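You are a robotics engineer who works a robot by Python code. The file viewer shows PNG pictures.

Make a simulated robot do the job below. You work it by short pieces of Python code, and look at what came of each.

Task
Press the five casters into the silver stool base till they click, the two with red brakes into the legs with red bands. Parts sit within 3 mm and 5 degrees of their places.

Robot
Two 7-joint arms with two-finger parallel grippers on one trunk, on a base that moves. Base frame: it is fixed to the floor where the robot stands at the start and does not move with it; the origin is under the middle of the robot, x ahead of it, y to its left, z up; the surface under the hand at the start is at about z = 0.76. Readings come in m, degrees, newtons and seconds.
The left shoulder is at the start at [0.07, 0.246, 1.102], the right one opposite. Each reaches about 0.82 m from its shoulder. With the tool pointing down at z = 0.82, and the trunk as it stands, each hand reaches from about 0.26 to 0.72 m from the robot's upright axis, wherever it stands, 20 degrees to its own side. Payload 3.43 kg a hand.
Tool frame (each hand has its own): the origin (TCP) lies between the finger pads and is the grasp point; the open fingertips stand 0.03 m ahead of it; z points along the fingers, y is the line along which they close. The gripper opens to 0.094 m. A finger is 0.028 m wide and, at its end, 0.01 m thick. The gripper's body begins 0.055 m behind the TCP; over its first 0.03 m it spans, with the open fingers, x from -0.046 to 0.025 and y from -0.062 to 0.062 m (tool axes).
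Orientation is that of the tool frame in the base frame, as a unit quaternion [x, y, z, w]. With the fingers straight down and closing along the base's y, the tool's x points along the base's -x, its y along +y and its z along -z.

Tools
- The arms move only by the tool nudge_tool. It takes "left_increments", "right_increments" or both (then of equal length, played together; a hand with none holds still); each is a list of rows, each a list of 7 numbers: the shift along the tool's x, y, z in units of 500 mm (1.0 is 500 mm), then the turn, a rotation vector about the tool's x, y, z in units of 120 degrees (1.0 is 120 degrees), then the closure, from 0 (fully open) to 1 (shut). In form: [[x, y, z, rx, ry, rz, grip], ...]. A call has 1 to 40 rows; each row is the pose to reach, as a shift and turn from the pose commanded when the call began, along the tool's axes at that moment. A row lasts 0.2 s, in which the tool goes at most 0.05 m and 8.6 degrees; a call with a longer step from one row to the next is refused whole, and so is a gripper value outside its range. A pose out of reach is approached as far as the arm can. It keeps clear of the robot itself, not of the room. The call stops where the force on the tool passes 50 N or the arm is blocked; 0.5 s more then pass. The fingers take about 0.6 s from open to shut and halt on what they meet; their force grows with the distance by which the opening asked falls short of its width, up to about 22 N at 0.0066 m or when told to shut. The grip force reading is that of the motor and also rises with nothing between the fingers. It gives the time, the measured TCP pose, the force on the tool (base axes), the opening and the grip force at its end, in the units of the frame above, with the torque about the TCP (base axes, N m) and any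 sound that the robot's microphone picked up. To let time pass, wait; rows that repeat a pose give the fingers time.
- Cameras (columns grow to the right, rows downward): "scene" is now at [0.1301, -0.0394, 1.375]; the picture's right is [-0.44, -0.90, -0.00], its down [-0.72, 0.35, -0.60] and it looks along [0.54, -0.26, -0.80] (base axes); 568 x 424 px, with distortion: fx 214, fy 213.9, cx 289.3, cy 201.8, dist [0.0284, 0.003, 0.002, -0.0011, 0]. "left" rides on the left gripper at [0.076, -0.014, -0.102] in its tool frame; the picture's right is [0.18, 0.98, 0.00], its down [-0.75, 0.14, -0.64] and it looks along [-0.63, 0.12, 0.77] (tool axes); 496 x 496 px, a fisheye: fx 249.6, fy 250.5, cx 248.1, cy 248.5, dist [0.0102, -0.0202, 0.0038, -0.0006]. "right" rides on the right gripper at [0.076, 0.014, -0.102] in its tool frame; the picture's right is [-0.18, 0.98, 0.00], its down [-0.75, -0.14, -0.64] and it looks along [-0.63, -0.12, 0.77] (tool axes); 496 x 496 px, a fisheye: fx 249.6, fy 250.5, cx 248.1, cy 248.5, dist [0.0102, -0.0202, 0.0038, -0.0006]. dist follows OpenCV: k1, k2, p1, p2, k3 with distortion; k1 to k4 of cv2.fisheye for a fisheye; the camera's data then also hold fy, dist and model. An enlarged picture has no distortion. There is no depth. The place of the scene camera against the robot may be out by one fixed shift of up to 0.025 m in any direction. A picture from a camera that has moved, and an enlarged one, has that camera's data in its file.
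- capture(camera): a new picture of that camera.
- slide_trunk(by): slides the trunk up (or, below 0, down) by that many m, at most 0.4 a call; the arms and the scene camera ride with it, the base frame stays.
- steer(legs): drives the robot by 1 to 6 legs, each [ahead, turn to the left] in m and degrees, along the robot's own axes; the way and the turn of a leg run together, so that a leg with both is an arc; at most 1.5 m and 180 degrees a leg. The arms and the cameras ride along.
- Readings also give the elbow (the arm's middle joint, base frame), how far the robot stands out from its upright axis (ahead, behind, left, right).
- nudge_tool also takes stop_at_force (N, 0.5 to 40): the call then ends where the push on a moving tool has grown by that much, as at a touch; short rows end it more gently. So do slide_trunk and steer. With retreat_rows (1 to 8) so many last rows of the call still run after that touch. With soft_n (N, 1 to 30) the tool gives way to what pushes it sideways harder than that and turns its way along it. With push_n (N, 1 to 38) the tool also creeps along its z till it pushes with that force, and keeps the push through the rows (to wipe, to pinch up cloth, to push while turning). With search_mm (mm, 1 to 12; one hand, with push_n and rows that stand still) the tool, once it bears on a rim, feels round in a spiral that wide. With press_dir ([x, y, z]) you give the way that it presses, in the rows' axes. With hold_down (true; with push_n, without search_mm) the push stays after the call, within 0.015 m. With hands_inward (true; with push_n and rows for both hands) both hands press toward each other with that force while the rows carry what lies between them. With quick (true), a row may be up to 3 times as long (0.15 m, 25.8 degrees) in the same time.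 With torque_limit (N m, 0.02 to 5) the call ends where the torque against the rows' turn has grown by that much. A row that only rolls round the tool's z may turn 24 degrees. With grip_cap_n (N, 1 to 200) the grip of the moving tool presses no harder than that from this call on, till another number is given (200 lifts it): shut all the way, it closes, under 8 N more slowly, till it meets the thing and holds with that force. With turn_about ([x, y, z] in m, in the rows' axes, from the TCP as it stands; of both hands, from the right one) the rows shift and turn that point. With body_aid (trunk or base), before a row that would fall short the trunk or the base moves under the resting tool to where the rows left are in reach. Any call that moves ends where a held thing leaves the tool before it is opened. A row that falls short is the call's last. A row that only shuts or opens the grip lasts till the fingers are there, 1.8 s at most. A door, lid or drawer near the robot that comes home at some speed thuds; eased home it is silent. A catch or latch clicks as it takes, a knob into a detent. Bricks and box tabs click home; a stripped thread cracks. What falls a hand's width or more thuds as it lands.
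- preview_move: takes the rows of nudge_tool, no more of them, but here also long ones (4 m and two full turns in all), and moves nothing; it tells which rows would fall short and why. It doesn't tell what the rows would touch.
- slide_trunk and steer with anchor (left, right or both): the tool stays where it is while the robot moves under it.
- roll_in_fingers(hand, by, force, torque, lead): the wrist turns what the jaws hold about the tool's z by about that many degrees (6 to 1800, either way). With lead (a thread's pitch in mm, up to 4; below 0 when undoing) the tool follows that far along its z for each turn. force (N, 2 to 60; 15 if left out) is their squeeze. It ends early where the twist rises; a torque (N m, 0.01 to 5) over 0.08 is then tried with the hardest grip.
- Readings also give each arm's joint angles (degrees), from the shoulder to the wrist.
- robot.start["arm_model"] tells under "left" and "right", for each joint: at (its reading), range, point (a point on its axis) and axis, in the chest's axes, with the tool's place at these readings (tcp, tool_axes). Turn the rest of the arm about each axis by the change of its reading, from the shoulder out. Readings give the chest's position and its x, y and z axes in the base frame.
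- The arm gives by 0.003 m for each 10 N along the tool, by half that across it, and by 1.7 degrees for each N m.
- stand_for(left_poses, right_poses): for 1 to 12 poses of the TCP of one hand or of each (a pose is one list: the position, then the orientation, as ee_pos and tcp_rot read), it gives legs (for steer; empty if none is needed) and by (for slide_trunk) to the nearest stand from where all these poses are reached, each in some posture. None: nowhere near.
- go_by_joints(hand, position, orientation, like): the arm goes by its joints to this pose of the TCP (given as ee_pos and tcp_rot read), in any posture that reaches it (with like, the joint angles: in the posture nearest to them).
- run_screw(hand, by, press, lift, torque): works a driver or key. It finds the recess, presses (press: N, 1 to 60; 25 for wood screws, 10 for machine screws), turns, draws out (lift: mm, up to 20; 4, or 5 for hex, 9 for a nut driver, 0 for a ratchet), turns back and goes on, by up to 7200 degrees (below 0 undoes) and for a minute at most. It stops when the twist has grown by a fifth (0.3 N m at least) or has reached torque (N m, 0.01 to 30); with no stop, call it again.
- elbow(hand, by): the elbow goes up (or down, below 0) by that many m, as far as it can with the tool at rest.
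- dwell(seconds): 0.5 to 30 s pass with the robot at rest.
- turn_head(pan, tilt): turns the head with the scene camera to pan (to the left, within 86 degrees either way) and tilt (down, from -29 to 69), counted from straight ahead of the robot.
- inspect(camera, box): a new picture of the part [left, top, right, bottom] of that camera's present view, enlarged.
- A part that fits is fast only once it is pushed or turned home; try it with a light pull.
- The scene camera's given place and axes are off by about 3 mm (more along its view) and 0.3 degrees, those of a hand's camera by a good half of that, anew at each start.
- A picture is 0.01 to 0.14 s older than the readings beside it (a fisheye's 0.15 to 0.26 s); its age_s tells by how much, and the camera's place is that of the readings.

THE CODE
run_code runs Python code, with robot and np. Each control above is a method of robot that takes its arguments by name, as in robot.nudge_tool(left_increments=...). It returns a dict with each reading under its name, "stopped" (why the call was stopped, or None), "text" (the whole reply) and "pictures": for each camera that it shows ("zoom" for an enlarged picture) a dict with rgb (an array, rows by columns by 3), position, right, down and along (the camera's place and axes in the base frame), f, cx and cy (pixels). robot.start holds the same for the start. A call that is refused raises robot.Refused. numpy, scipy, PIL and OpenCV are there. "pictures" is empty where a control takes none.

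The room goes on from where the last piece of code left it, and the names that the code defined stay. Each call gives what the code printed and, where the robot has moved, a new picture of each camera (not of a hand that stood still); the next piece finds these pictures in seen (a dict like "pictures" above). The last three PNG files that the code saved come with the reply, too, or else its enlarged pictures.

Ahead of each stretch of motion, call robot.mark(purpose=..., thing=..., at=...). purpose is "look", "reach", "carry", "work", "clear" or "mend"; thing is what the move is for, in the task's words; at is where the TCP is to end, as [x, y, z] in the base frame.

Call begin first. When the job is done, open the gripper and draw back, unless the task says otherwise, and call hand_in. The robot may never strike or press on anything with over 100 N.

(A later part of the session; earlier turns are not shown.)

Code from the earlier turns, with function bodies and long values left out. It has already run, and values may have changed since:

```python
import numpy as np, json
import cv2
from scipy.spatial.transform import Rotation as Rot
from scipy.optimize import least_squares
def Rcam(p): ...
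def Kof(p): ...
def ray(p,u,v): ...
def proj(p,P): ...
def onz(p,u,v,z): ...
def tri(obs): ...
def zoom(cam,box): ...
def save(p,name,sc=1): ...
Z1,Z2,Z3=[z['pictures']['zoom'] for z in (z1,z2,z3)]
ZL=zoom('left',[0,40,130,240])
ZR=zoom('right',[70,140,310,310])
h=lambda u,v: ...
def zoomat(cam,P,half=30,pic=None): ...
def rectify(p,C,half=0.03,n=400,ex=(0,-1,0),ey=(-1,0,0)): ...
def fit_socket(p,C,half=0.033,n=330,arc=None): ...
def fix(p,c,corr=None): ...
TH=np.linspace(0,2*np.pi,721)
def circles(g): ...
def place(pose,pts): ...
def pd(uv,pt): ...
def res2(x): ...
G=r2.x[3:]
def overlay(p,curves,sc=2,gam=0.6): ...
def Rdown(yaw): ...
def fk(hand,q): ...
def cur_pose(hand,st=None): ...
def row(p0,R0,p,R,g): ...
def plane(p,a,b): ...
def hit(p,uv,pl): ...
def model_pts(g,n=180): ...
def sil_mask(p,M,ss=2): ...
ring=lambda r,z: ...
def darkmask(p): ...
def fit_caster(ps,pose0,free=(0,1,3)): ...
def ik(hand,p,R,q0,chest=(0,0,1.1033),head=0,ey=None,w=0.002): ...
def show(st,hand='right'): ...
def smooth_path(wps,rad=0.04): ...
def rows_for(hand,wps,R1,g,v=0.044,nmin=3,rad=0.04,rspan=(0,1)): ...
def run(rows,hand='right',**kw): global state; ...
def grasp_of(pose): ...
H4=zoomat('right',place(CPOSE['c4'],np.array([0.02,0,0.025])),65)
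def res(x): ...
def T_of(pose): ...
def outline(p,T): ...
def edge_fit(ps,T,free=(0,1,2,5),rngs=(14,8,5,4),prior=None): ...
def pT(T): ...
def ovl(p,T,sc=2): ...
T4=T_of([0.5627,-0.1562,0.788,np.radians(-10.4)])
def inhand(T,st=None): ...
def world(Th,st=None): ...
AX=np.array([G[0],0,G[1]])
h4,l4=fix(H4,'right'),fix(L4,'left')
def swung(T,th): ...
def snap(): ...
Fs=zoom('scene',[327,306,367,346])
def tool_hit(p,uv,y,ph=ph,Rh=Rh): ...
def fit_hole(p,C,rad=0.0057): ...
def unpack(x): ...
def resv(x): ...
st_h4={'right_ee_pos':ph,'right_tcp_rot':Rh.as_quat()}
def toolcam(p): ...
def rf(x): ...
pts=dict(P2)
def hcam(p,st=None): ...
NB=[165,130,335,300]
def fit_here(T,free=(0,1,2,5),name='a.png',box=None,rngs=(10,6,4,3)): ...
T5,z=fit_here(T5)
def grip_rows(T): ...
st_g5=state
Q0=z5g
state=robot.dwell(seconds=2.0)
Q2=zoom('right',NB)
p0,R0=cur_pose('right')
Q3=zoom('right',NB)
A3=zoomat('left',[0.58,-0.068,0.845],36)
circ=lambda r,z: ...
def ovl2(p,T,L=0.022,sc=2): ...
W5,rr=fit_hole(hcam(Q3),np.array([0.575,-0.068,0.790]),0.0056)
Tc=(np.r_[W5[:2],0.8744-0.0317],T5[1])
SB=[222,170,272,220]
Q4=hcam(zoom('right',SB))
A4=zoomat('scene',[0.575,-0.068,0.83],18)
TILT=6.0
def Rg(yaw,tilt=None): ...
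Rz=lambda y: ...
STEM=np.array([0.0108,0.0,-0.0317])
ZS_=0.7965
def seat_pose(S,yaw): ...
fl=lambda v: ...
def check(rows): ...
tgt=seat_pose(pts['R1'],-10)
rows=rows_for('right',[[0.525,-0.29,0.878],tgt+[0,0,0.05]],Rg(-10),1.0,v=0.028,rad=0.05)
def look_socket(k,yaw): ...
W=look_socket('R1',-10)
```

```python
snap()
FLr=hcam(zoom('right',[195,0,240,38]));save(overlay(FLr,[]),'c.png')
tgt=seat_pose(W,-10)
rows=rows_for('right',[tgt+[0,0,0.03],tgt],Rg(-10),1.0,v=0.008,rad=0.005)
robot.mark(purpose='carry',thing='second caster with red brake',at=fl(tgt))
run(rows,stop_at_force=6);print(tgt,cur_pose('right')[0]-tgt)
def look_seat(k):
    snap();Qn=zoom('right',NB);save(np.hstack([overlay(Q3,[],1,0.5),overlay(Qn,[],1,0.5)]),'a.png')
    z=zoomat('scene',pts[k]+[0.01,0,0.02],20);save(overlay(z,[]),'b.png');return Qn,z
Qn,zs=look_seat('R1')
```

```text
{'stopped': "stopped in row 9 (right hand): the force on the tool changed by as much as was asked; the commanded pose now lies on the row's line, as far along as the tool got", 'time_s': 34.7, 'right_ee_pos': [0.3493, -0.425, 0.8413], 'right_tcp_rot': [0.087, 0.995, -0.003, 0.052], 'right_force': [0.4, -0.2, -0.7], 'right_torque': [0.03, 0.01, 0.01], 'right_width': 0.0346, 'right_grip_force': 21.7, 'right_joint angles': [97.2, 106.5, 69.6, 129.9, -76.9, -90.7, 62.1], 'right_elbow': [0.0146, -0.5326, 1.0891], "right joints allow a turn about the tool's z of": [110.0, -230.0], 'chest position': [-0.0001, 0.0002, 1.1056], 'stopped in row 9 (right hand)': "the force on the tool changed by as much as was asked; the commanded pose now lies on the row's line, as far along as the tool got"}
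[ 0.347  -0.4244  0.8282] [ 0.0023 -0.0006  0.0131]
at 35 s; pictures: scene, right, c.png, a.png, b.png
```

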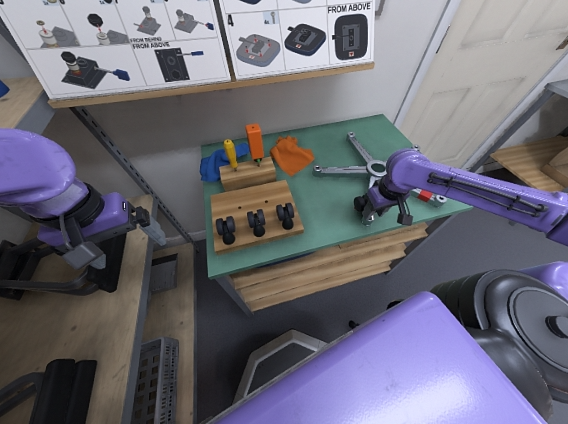

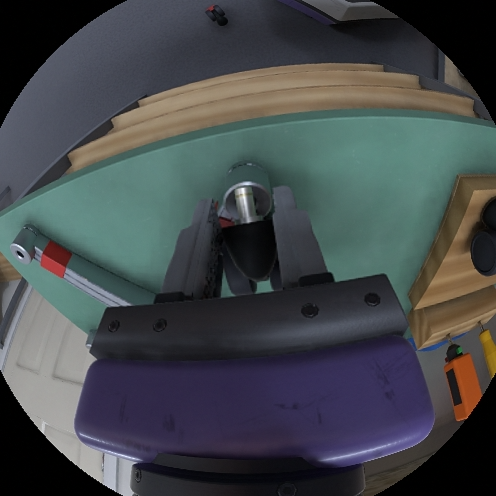

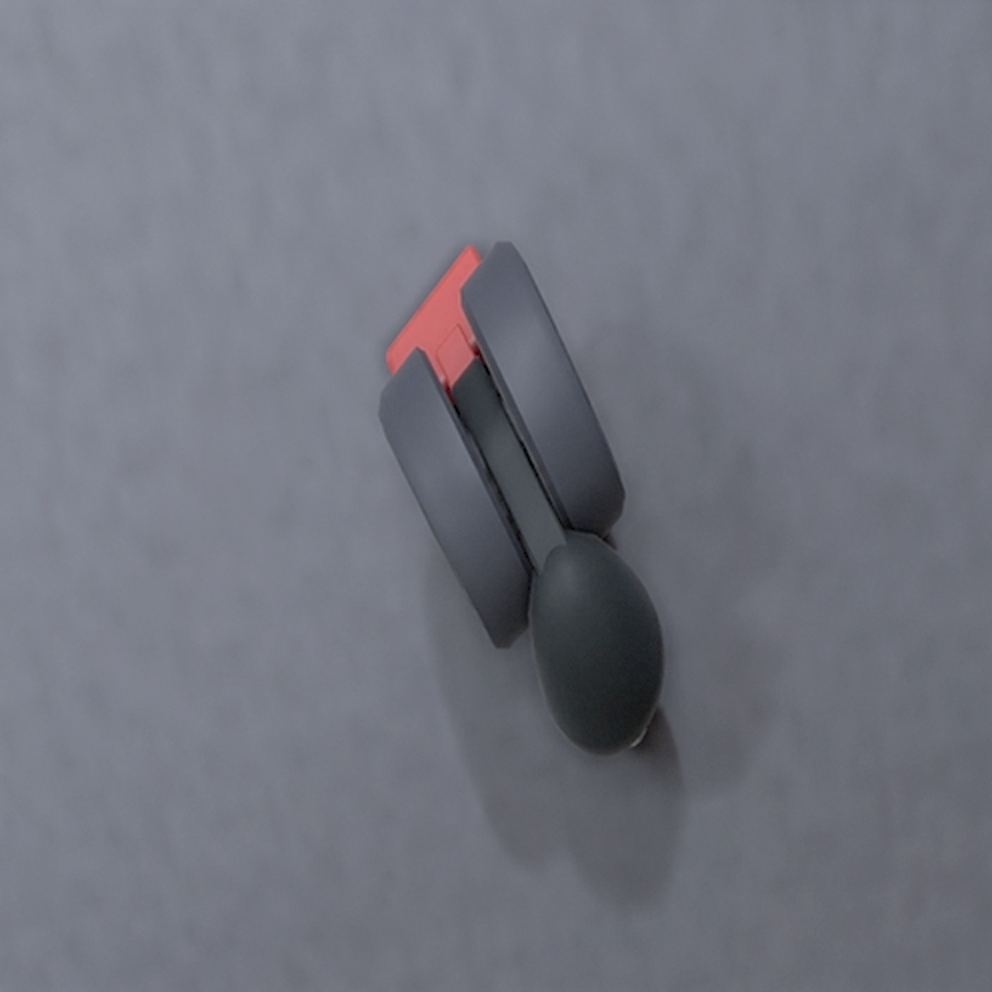

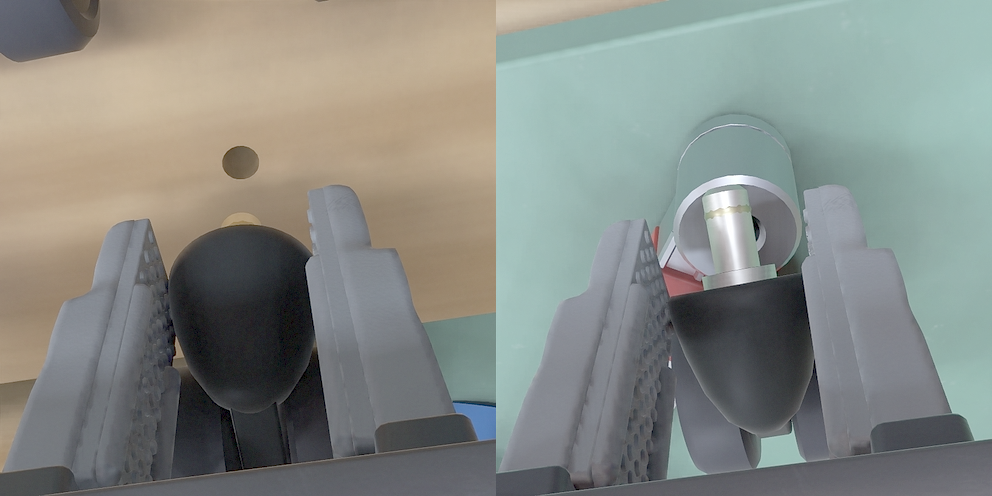

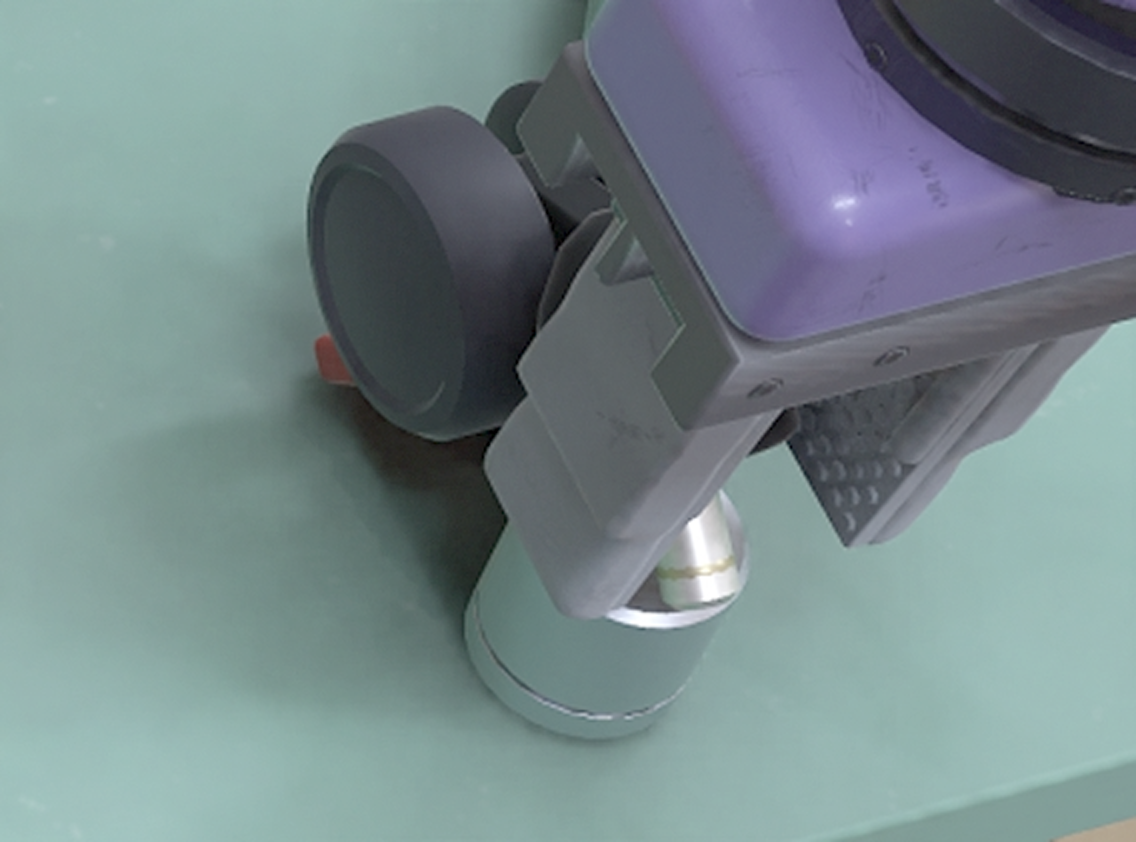

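```python
st_p=state
Qp=hcam(zoom('right',[208,155,288,235]))
im,P=rectify(Qp,W,0.025,500)
for rr in (0.0072,0.0155): cv2.circle(im:=im.copy(),(250,250),int(rr*1e4),(255,255,0),1,cv2.LINE_AA)
save(im,'a.png',2)
save(overlay(Qp,[],2,0.8),'b.png')
Qq=hcam(zoom('right',[195,200,300,305]));save(overlay(Qq,[],2,0.5),'c.png')
```

```text
at 35 s; pictures: a.png, b.png, c.png
```

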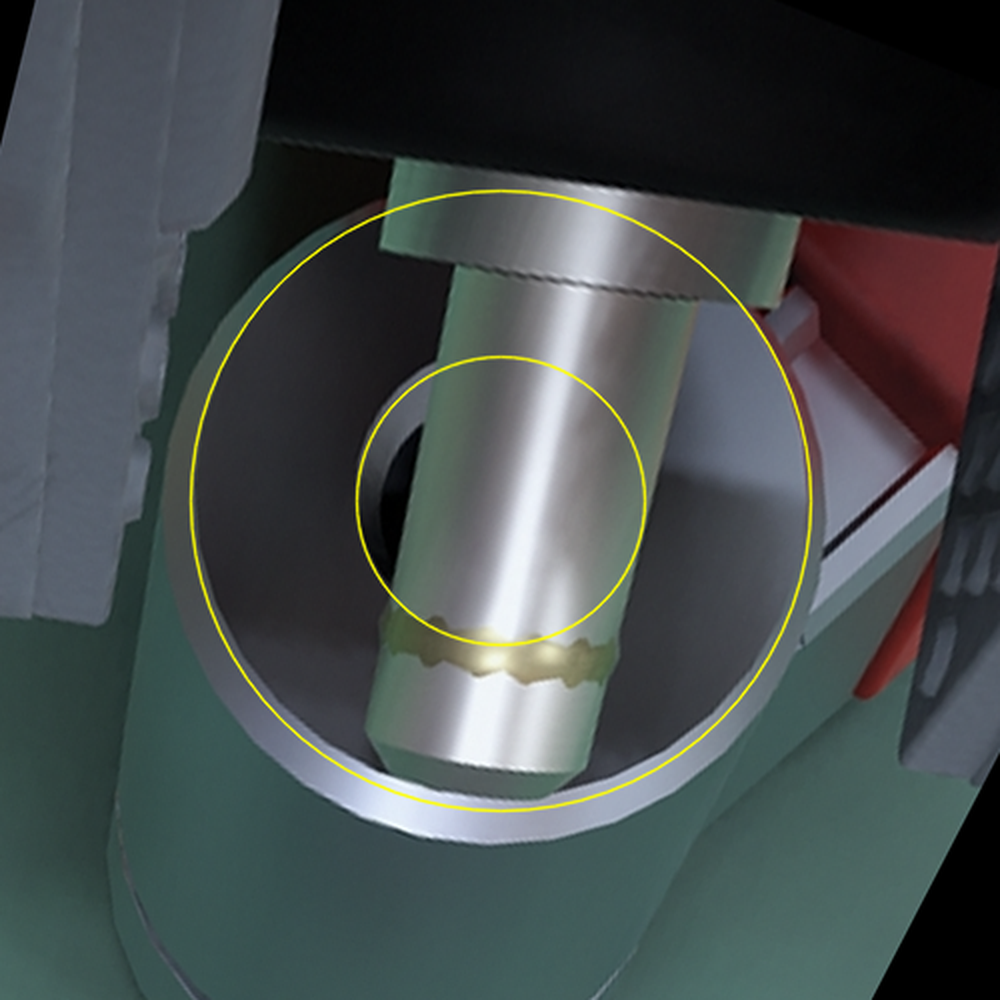

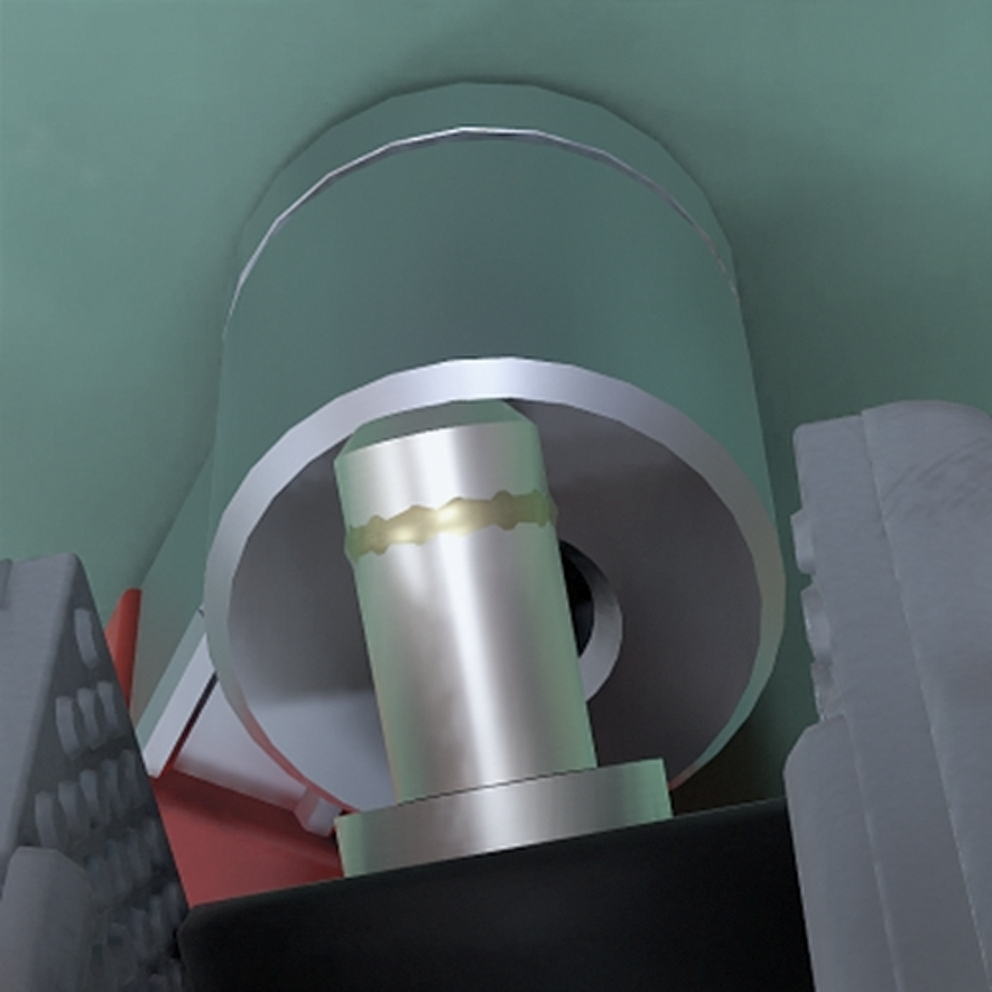

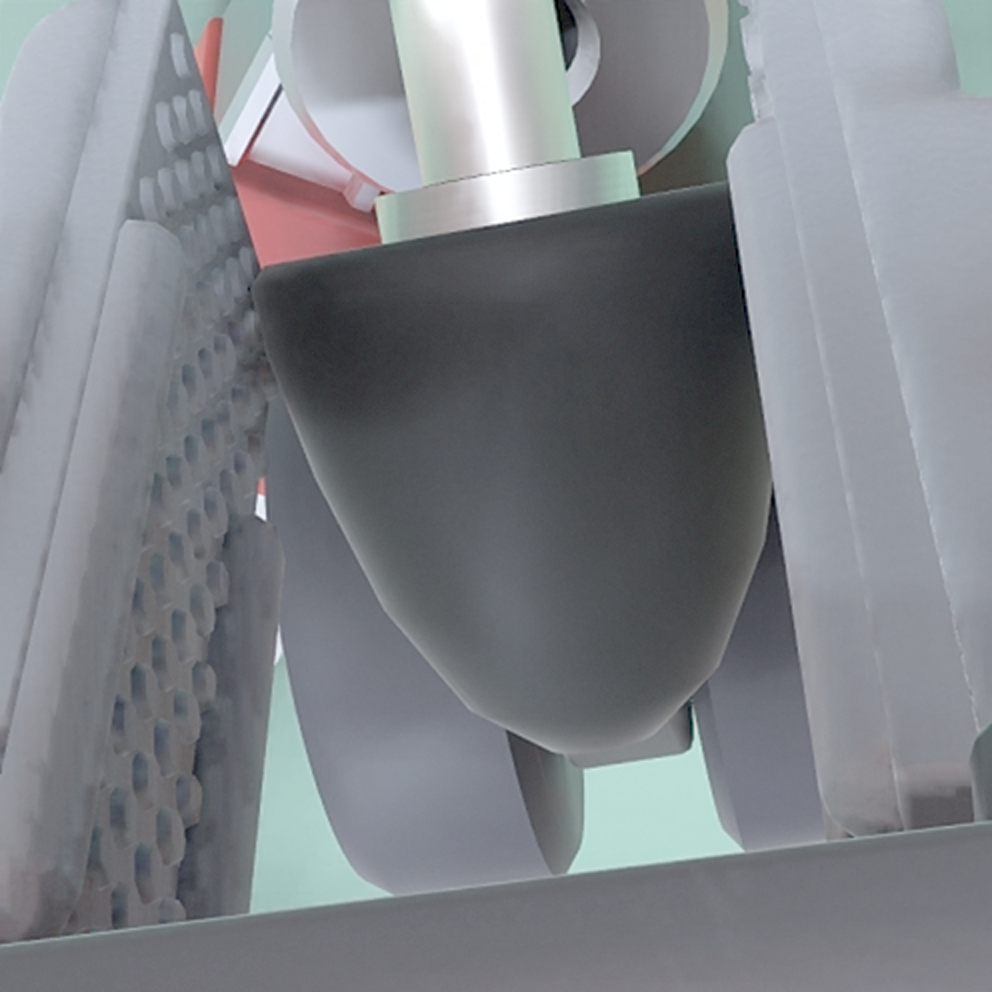

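```python
def plane_pt(p,uv,y=0.0):
    P,R=cur_pose('right');return tool_hit(p,h(*uv),y,P,R)
for nm,p,a,b in (('tip',Qp,(360,427),(503,401)),('chamfer',Qp,(336,460),(536,422)),('ring',Qp,(345,545),(558,508)),('stem top',Qp,(398,803),(597,768)),('collar bot',Qp,(335,818),(665,760)),('collar top',Qp,(344,876),(673,817))):
    A=plane_pt(p,((a[0]+b[0])/2,(a[1]+b[1])/2));o,da=ray(p,*h(*a));_,db=ray(p,*h(*b));P,R=cur_pose('right')
    print(nm,A,'dia',np.linalg.norm(da-db)*np.linalg.norm(R.apply(A)+P-o))
print('dome left widest',plane_pt(Qq,(254,290),-0.0183))
zs_=fix(zs,'scene')
P,R=cur_pose('right')
def Tp(x):
    Rr=R*Rot.from_quat([0,1,0,0])*Rot.from_euler('y',x[2],degrees=True);return (P+R.apply([x[0],0,x[1]])-Rr.apply([0,0,0.005]),Rr)
C=circles(G)
def rr_(x):
    T=Tp(x);w=lambda c:T[1].apply(c)+T[0];r=[]
    r+=list((proj(Qq,w(np.array([[0,0,0.0033]])))[0]-h(510.5,222)))
    r+=list((proj(Qp,w(np.array([[0,0,-x[3]]])))[0]-h(431.5,414)))
    for c,L in (('-t',[(395,893)]),('-o',[(362,875),(310,740)]),('-i',[(560,873),(507,735),(583,820)]),('+i',[(745,848)])):
        r+=[pd(proj(Qq,w(C[c])),np.array(h(*q))) for q in L]
    for c,L in (('+o',[(310,210),(345,145),(420,190),(462,310),(455,400),(410,425),(345,360)]),('+i',[(440,106),(515,165),(552,240)])):
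        r+=[pd(proj(zs_,w(C[c]))+x[4:6],np.array(h(*q))) for q in L]
    r+=[pd(proj(zs_,w(circ(0.0055,-x[3]+0.0015)))+x[4:6],np.array(h(*q))) for q in ((700,603),(735,597),(668,603))]
    r+=list((proj(zs_,P+R.apply([0.013,-0.0181,0.03]))[0]+x[4:6]-h(848,546)))
    r+=[pd(proj(Qp,w(circ(0.009,0))),np.array(h(497,784)))]
    return np.array(r)
q=least_squares(rr_,[-0.009,0.025,55,0.02,0,0],x_scale=[1e-3,1e-3,1,1e-3,1,1],loss='soft_l1');print(q.x,np.abs(q.fun).round(1))
Tn=Tp(q.x);print('axle',Tn[1].apply(AX)+Tn[0],'tip',Tn[1].apply([0,0,-q.x[3]])+Tn[0]-W)
print('pivot at grip',Rg(-10).inv().apply(Rz(-10).apply(STEM+[0,0,0.005])))
save(ovl2(Qq,Tn,q.x[3]),'a.png');save(ovl2(zs_,Tn,q.x[3]),'b.png')
```

```text
tip [0.0132 0.     0.0381] dia 0.007507134138640773
chamfer [0.012  0.     0.0374] dia 0.010531673600888603
ring [0.0078 0.     0.036 ] dia 0.011300196011804877
stem top [-0.0053  0.      0.0311] dia 0.010868518223208166
collar bot [-0.006  -0.      0.0319] dia 0.01813027054732302
collar top [-0.0085 -0.      0.03  ] dia 0.01809475644372767
dome left widest [-0.0092 -0.0183  0.0274]
[-0.01    0.0289 58.2079  0.02    7.6706  1.6439] [0.4 0.4 4.1 0.2 0.6 2.7 5.7 1.2 1.2 8.4 7.6 0.8 0.5 0.6 0.5 0.9 0.6 0.3
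 0.4 4.  2.3 0.  1.3 0.8 0.2 2.2 1.2]
axle [ 0.4035 -0.4344  0.8066] tip [-0.0151  0.0026  0.0018]
pivot at grip [-0.0079 -0.      0.0277]
at 35 s; pictures: a.png, b.png
```

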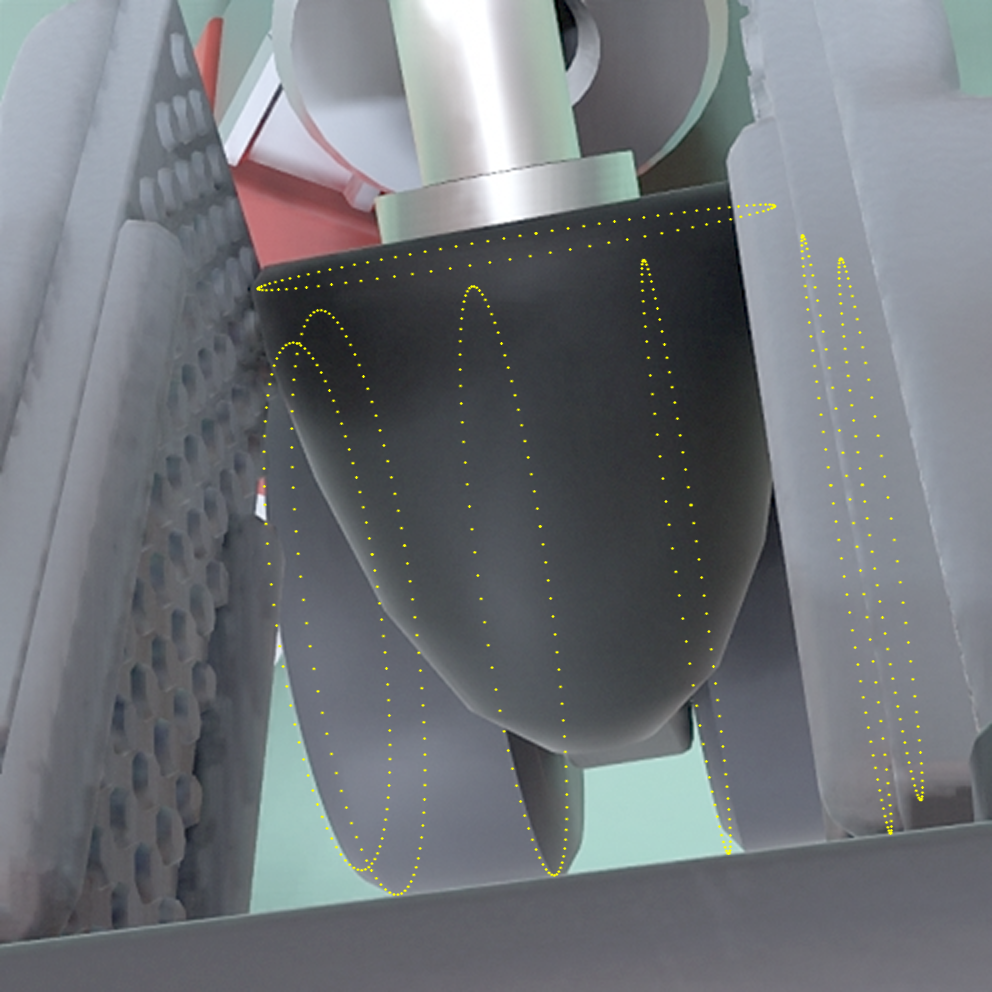

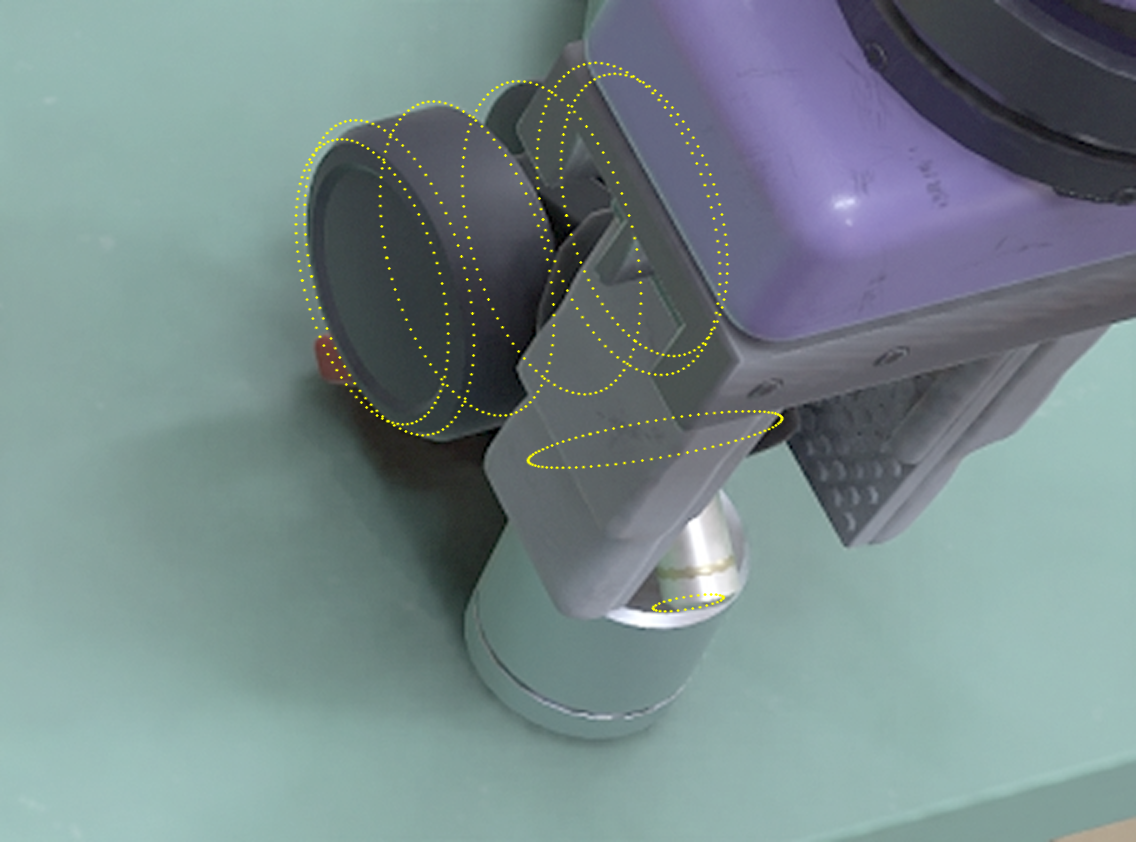

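```python
p0,R0=cur_pose('right')
robot.mark(purpose='mend',thing='second caster with red brake',at=fl(p0+[0,0,0.008]))
Qa=zoom('right',NB)
rows=rows_for('right',[p0+[0,0,0.008]],R0,1.0,v=0.003);rows+=[rows[-1]]*2
run(rows)
Qb=zoom('right',NB);snap()
save(np.hstack([overlay(Qa,[],1,0.5),overlay(Qb,[],1,0.5)]),'a.png')
z=zoomat('scene',pts['R1']+[0.01,0,0.02],20);save(overlay(z,[]),'b.png')
```

```text
{'stopped': None, 'time_s': 36.5, 'left_mean force': [0.22, -0.09, 0.13], 'right_ee_pos': [0.3484, -0.4251, 0.8506], 'right_tcp_rot': [0.086, 0.995, -0.002, 0.052], 'right_force': [1.1, 0.2, -1.8], 'right_mean force': [0.62, 0.98, -1.74], 'right_torque': [0.11, 0.02, 0.05], 'right_width': 0.0346, 'right_grip_force': 21.7, 'right_joint angles': [97.6, 106.9, 70.8, 130.3, -75.2, -92.4, 62.4], 'right_elbow': [0.0149, -0.5314, 1.0863], "right joints allow a turn about the tool's z of": [110.0, -230.0], 'chest position': [0.0003, 0.0003, 1.1057]}
at 37 s; pictures: scene, right, a.png, b.png
```

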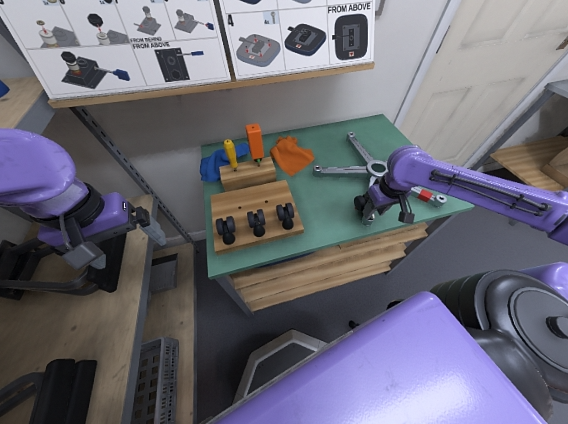

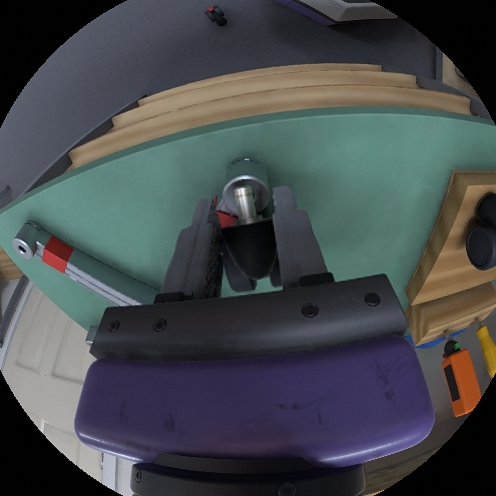

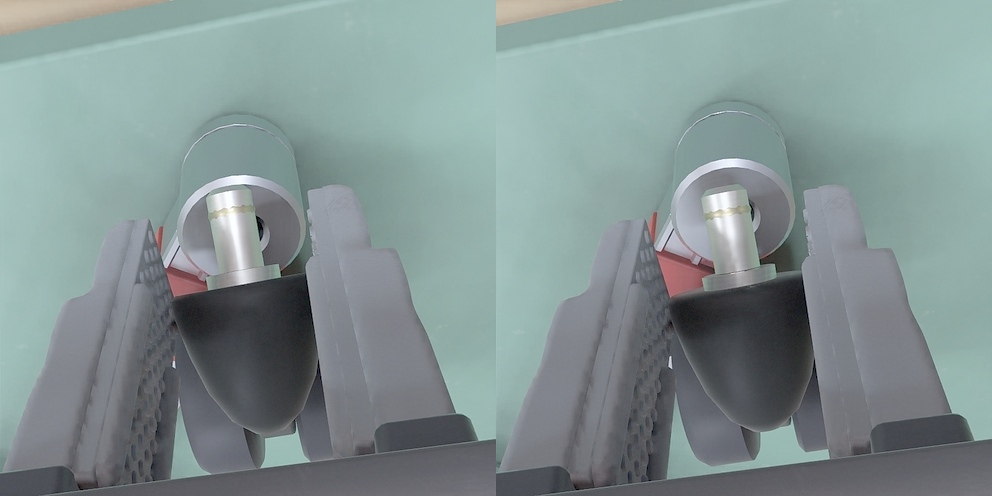

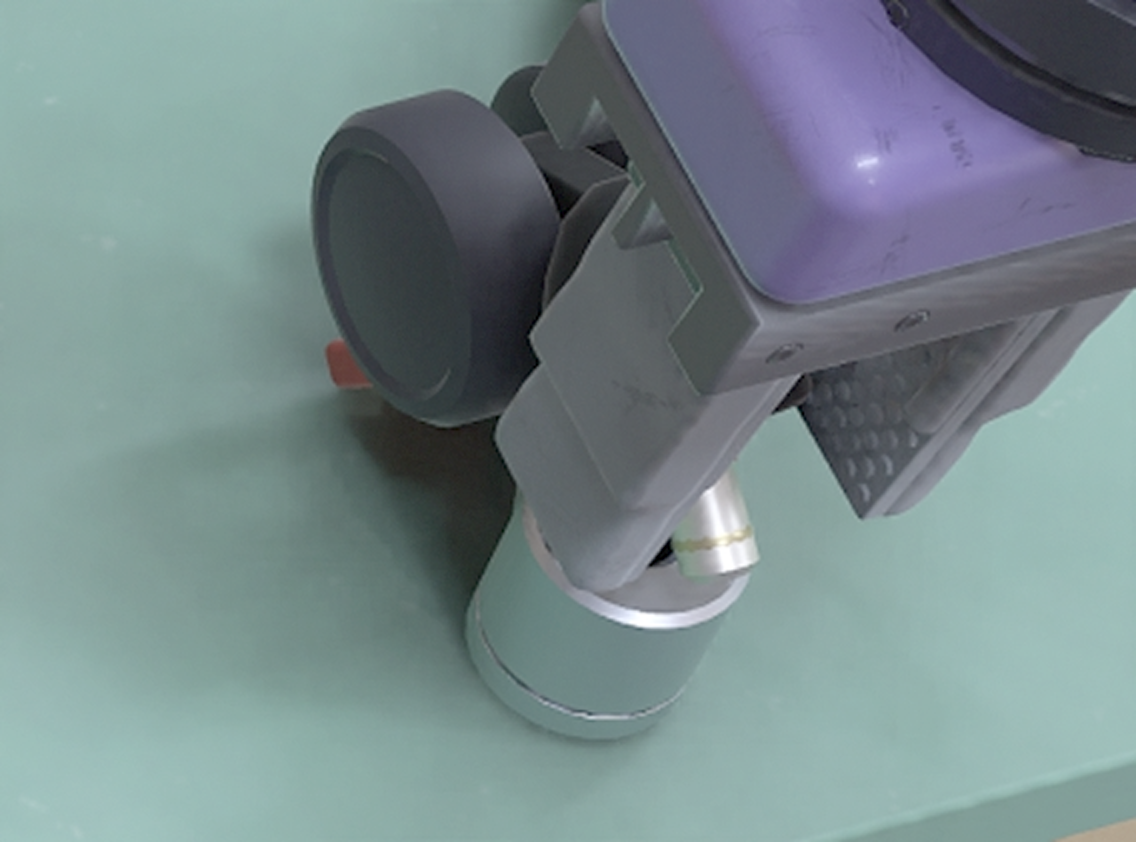

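```python
Qc=zoom('right',NB)
state=robot.dwell(seconds=1.0);show(state)
Qd=zoom('right',NB)
save(np.hstack([overlay(q,[],2,0.5)[340:960,300:680] for q in (Qa,Qb,Qc,Qd)]),'a.png')
z=zoomat('scene',pts['R1']+[0.01,0,0.02],20);save(overlay(z,[]),'b.png')
```

```text
{'stopped': None, 'time_s': 37.5, 'left_mean force': [0.07, -0.07, -0.15], 'right_ee_pos': [0.3484, -0.4252, 0.8506], 'right_tcp_rot': [0.086, 0.995, -0.002, 0.052], 'right_force': [0.6, 0.8, -1.8], 'right_mean force': [0.92, 1.0, -1.48], 'right_torque': [0.1, -0.01, 0.08], 'right_width': 0.0346, 'right_grip_force': 22.2, 'right_joint angles': [97.6, 106.9, 70.8, 130.3, -75.3, -92.3, 62.4], 'right_elbow': [0.014, -0.5307, 1.0903], 'chest position': [0.0002, 0.0004, 1.1057]}
at 38 s; pictures: scene, a.png, b.png
```

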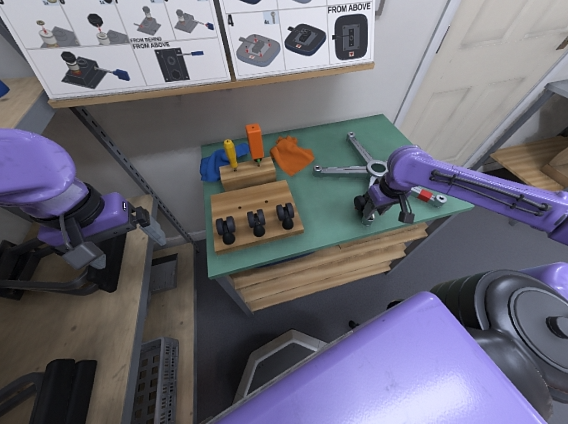

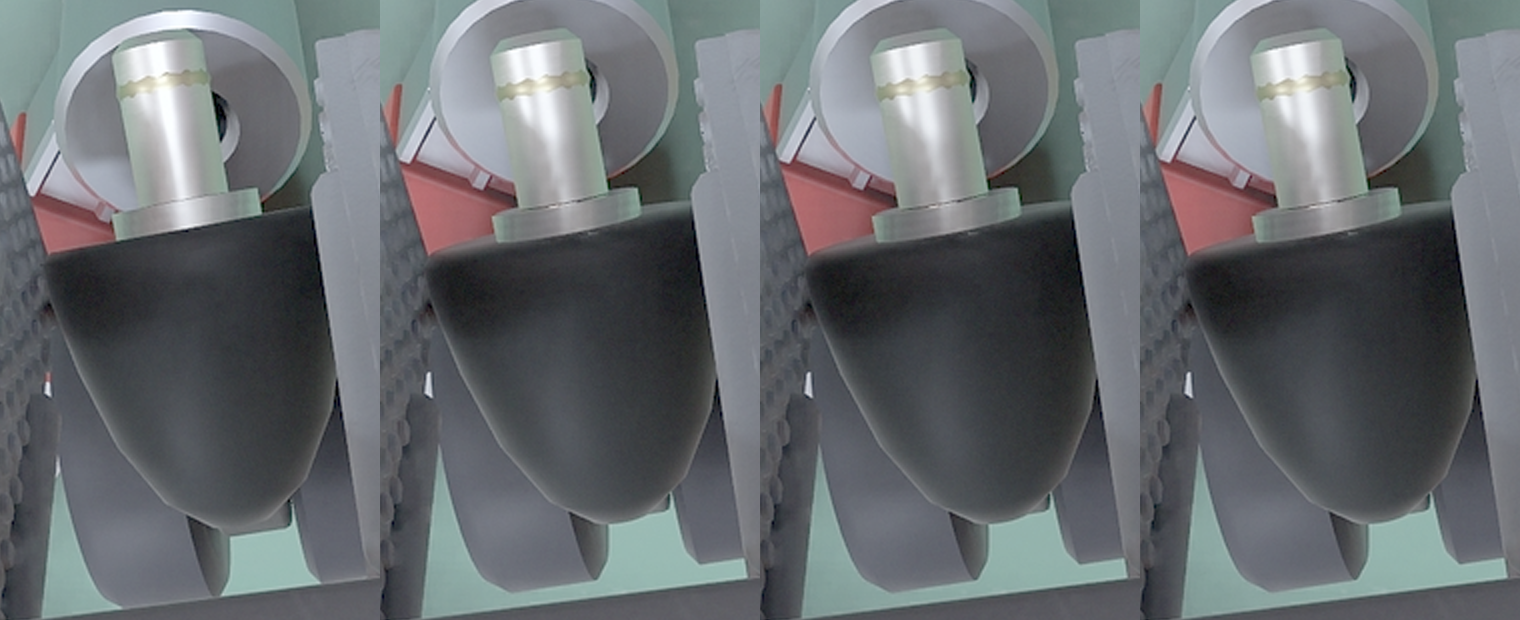

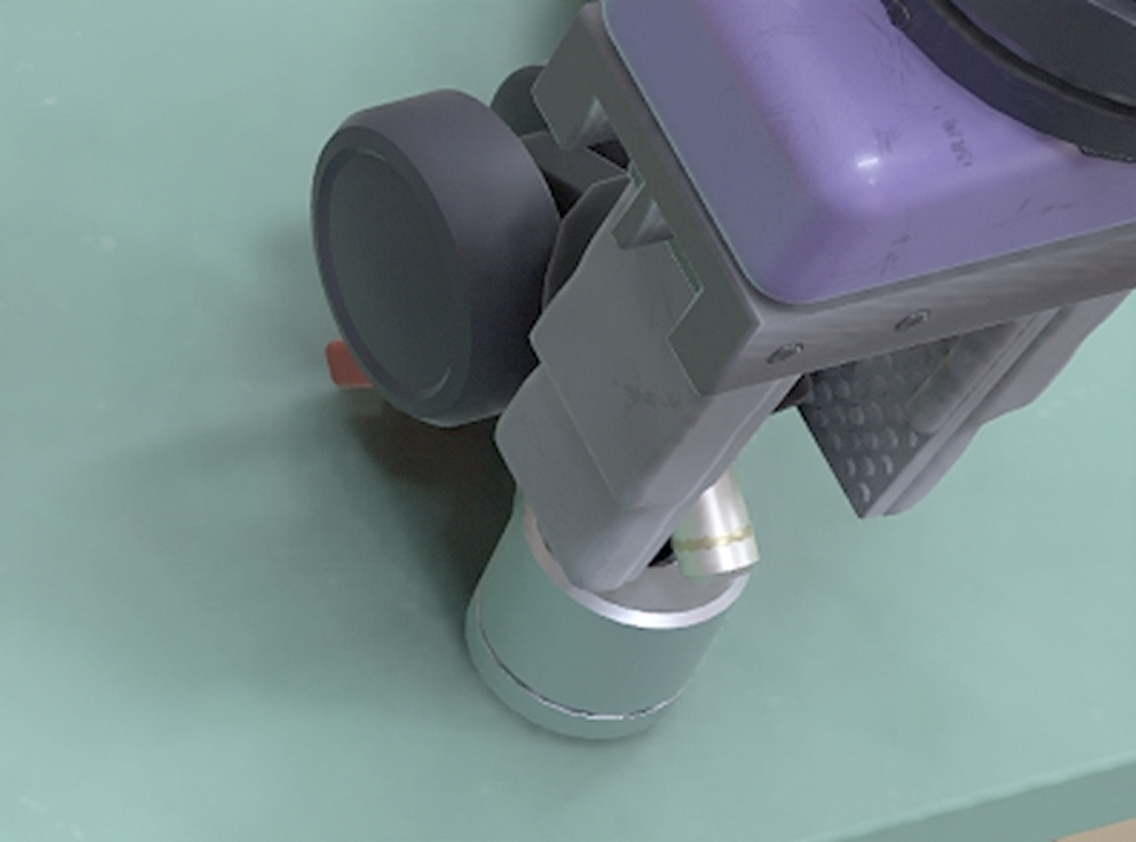

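```python
h4n=hcam(H4,st_h4);T4n,e=edge_fit([h4n],T4);print(pT(T4n))
J,e=tri([(h4,*h(677,898)),(l4,*h(770,505))]);print('pedal corner',T4[1].inv().apply(J-T4[0]),e)
n=Tn[1].apply([0,1,0])
for uv in ((318,340),(325,380),(352,385)):
    J=hit(zs_,np.array(h(*uv))-q.x[4:6],(n,n@Tn[0]+0.0125));print(uv,Tn[1].inv().apply(J-Tn[0]),J)
# leg/band height
J,e=tri([(fix(ZR,'right'),*h(756,396)),(fix(ZL,'left'),*h(476,492))]);print('band',J,e)
J,e=tri([(fix(Z2,'scene'),281,181),(fix(ZL,'left'),*h(304,682))]);print('hub',J,e)
# floor caster
fs=fix(Fs,'scene')
for a,b in (((732,437),(566,545)),((765,414),(536,572))):
    print('floor junction',tri([(fs,*h(*a)),(FLr,*h(*b))]))
print('tip',tri([(fs,*h(600,355)),(FLr,*h(640,738))]))
print([onz(FLr,*h(*u),0.004) for u in ((472,246),(386,360))])
```

```text
[ 0.5605 -0.156   0.7878] rpy [  0.     0.   -10.14]
pedal corner [0.0759 0.0154 0.0178] [0.0007530734520199571, 0.0007530734520203623]
(318, 340) [0.0805 0.0125 0.0216] [ 0.4257 -0.4255  0.7601]
(325, 380) [0.0811 0.0125 0.0148] [ 0.4207 -0.4246  0.7555]
(352, 385) [0.0718 0.0125 0.0142] [ 0.4147 -0.4236  0.7625]
band [ 0.3868 -0.4381  0.7839] [0.00013772668198196313, 0.00013772668198195224]
hub [ 0.5084 -0.5807  0.8119] [0.0002151590361752602, 0.00021515903617539393]
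floor junction (array([ 0.1247, -0.4127,  0.0545]), [0.00026799667854092565, 0.0002679966785408518])
floor junction (array([ 0.1256, -0.4225,  0.0556]), [0.0007323627243694109, 0.0007323627243694523])
tip (array([ 0.1548, -0.4091, -0.0018]), [0.00041115809151143364, 0.00041115809151147186])
[array([ 0.0655, -0.4151,  0.004 ]), array([ 0.0731, -0.4456,  0.004 ])]
at 38 s; pictures: none, as the robot has not moved
```

```python
p0,R0=cur_pose('right')
robot.mark(purpose='mend',thing='second caster with red brake',at=[0.44,-0.578,0.92])
rows=rows_for('right',[p0+[0,0,0.04]],R0,1.0,v=0.007);rows+=[rows[-1]]*2
run(rows)
Qb=zoom('right',NB);snap()
save(np.hstack([overlay(Qa,[],1,0.5),overlay(Qb,[],1,0.5)]),'a.png')
z=zoomat('scene',pts['R1']+[0.015,0,0.04],22);save(overlay(z,[]),'b.png')
zh=fix(zoomat('scene',[0.514,-0.59,0.812],26),'scene');save(rectify(fix(Z2,'scene'),[0.514,-0.5903,0.812],0.08,800)[0],'c.png')
```

```text
{'stopped': None, 'time_s': 39.8, 'left_mean force': [0.33, 0.06, 0.01], 'right_ee_pos': [0.3468, -0.4249, 0.8887], 'right_tcp_rot': [0.087, 0.995, -0.003, 0.052], 'right_force': [0.1, -0.3, -1.1], 'right_mean force': [-0.1, 0.01, -1.23], 'right_torque': [-0.02, 0.0, 0.01], 'right_width': 0.0346, 'right_grip_force': 22.7, 'right_joint angles': [99.3, 107.9, 76.9, 131.7, -67.1, -100.9, 65.5], 'right_elbow': [0.0098, -0.5318, 1.0899], "right joints allow a turn about the tool's z of": [110.0, -240.0], 'chest position': [0.0, 0.0002, 1.1057]}
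at 40 s; pictures: scene, right, a.png, b.png, c.png
```

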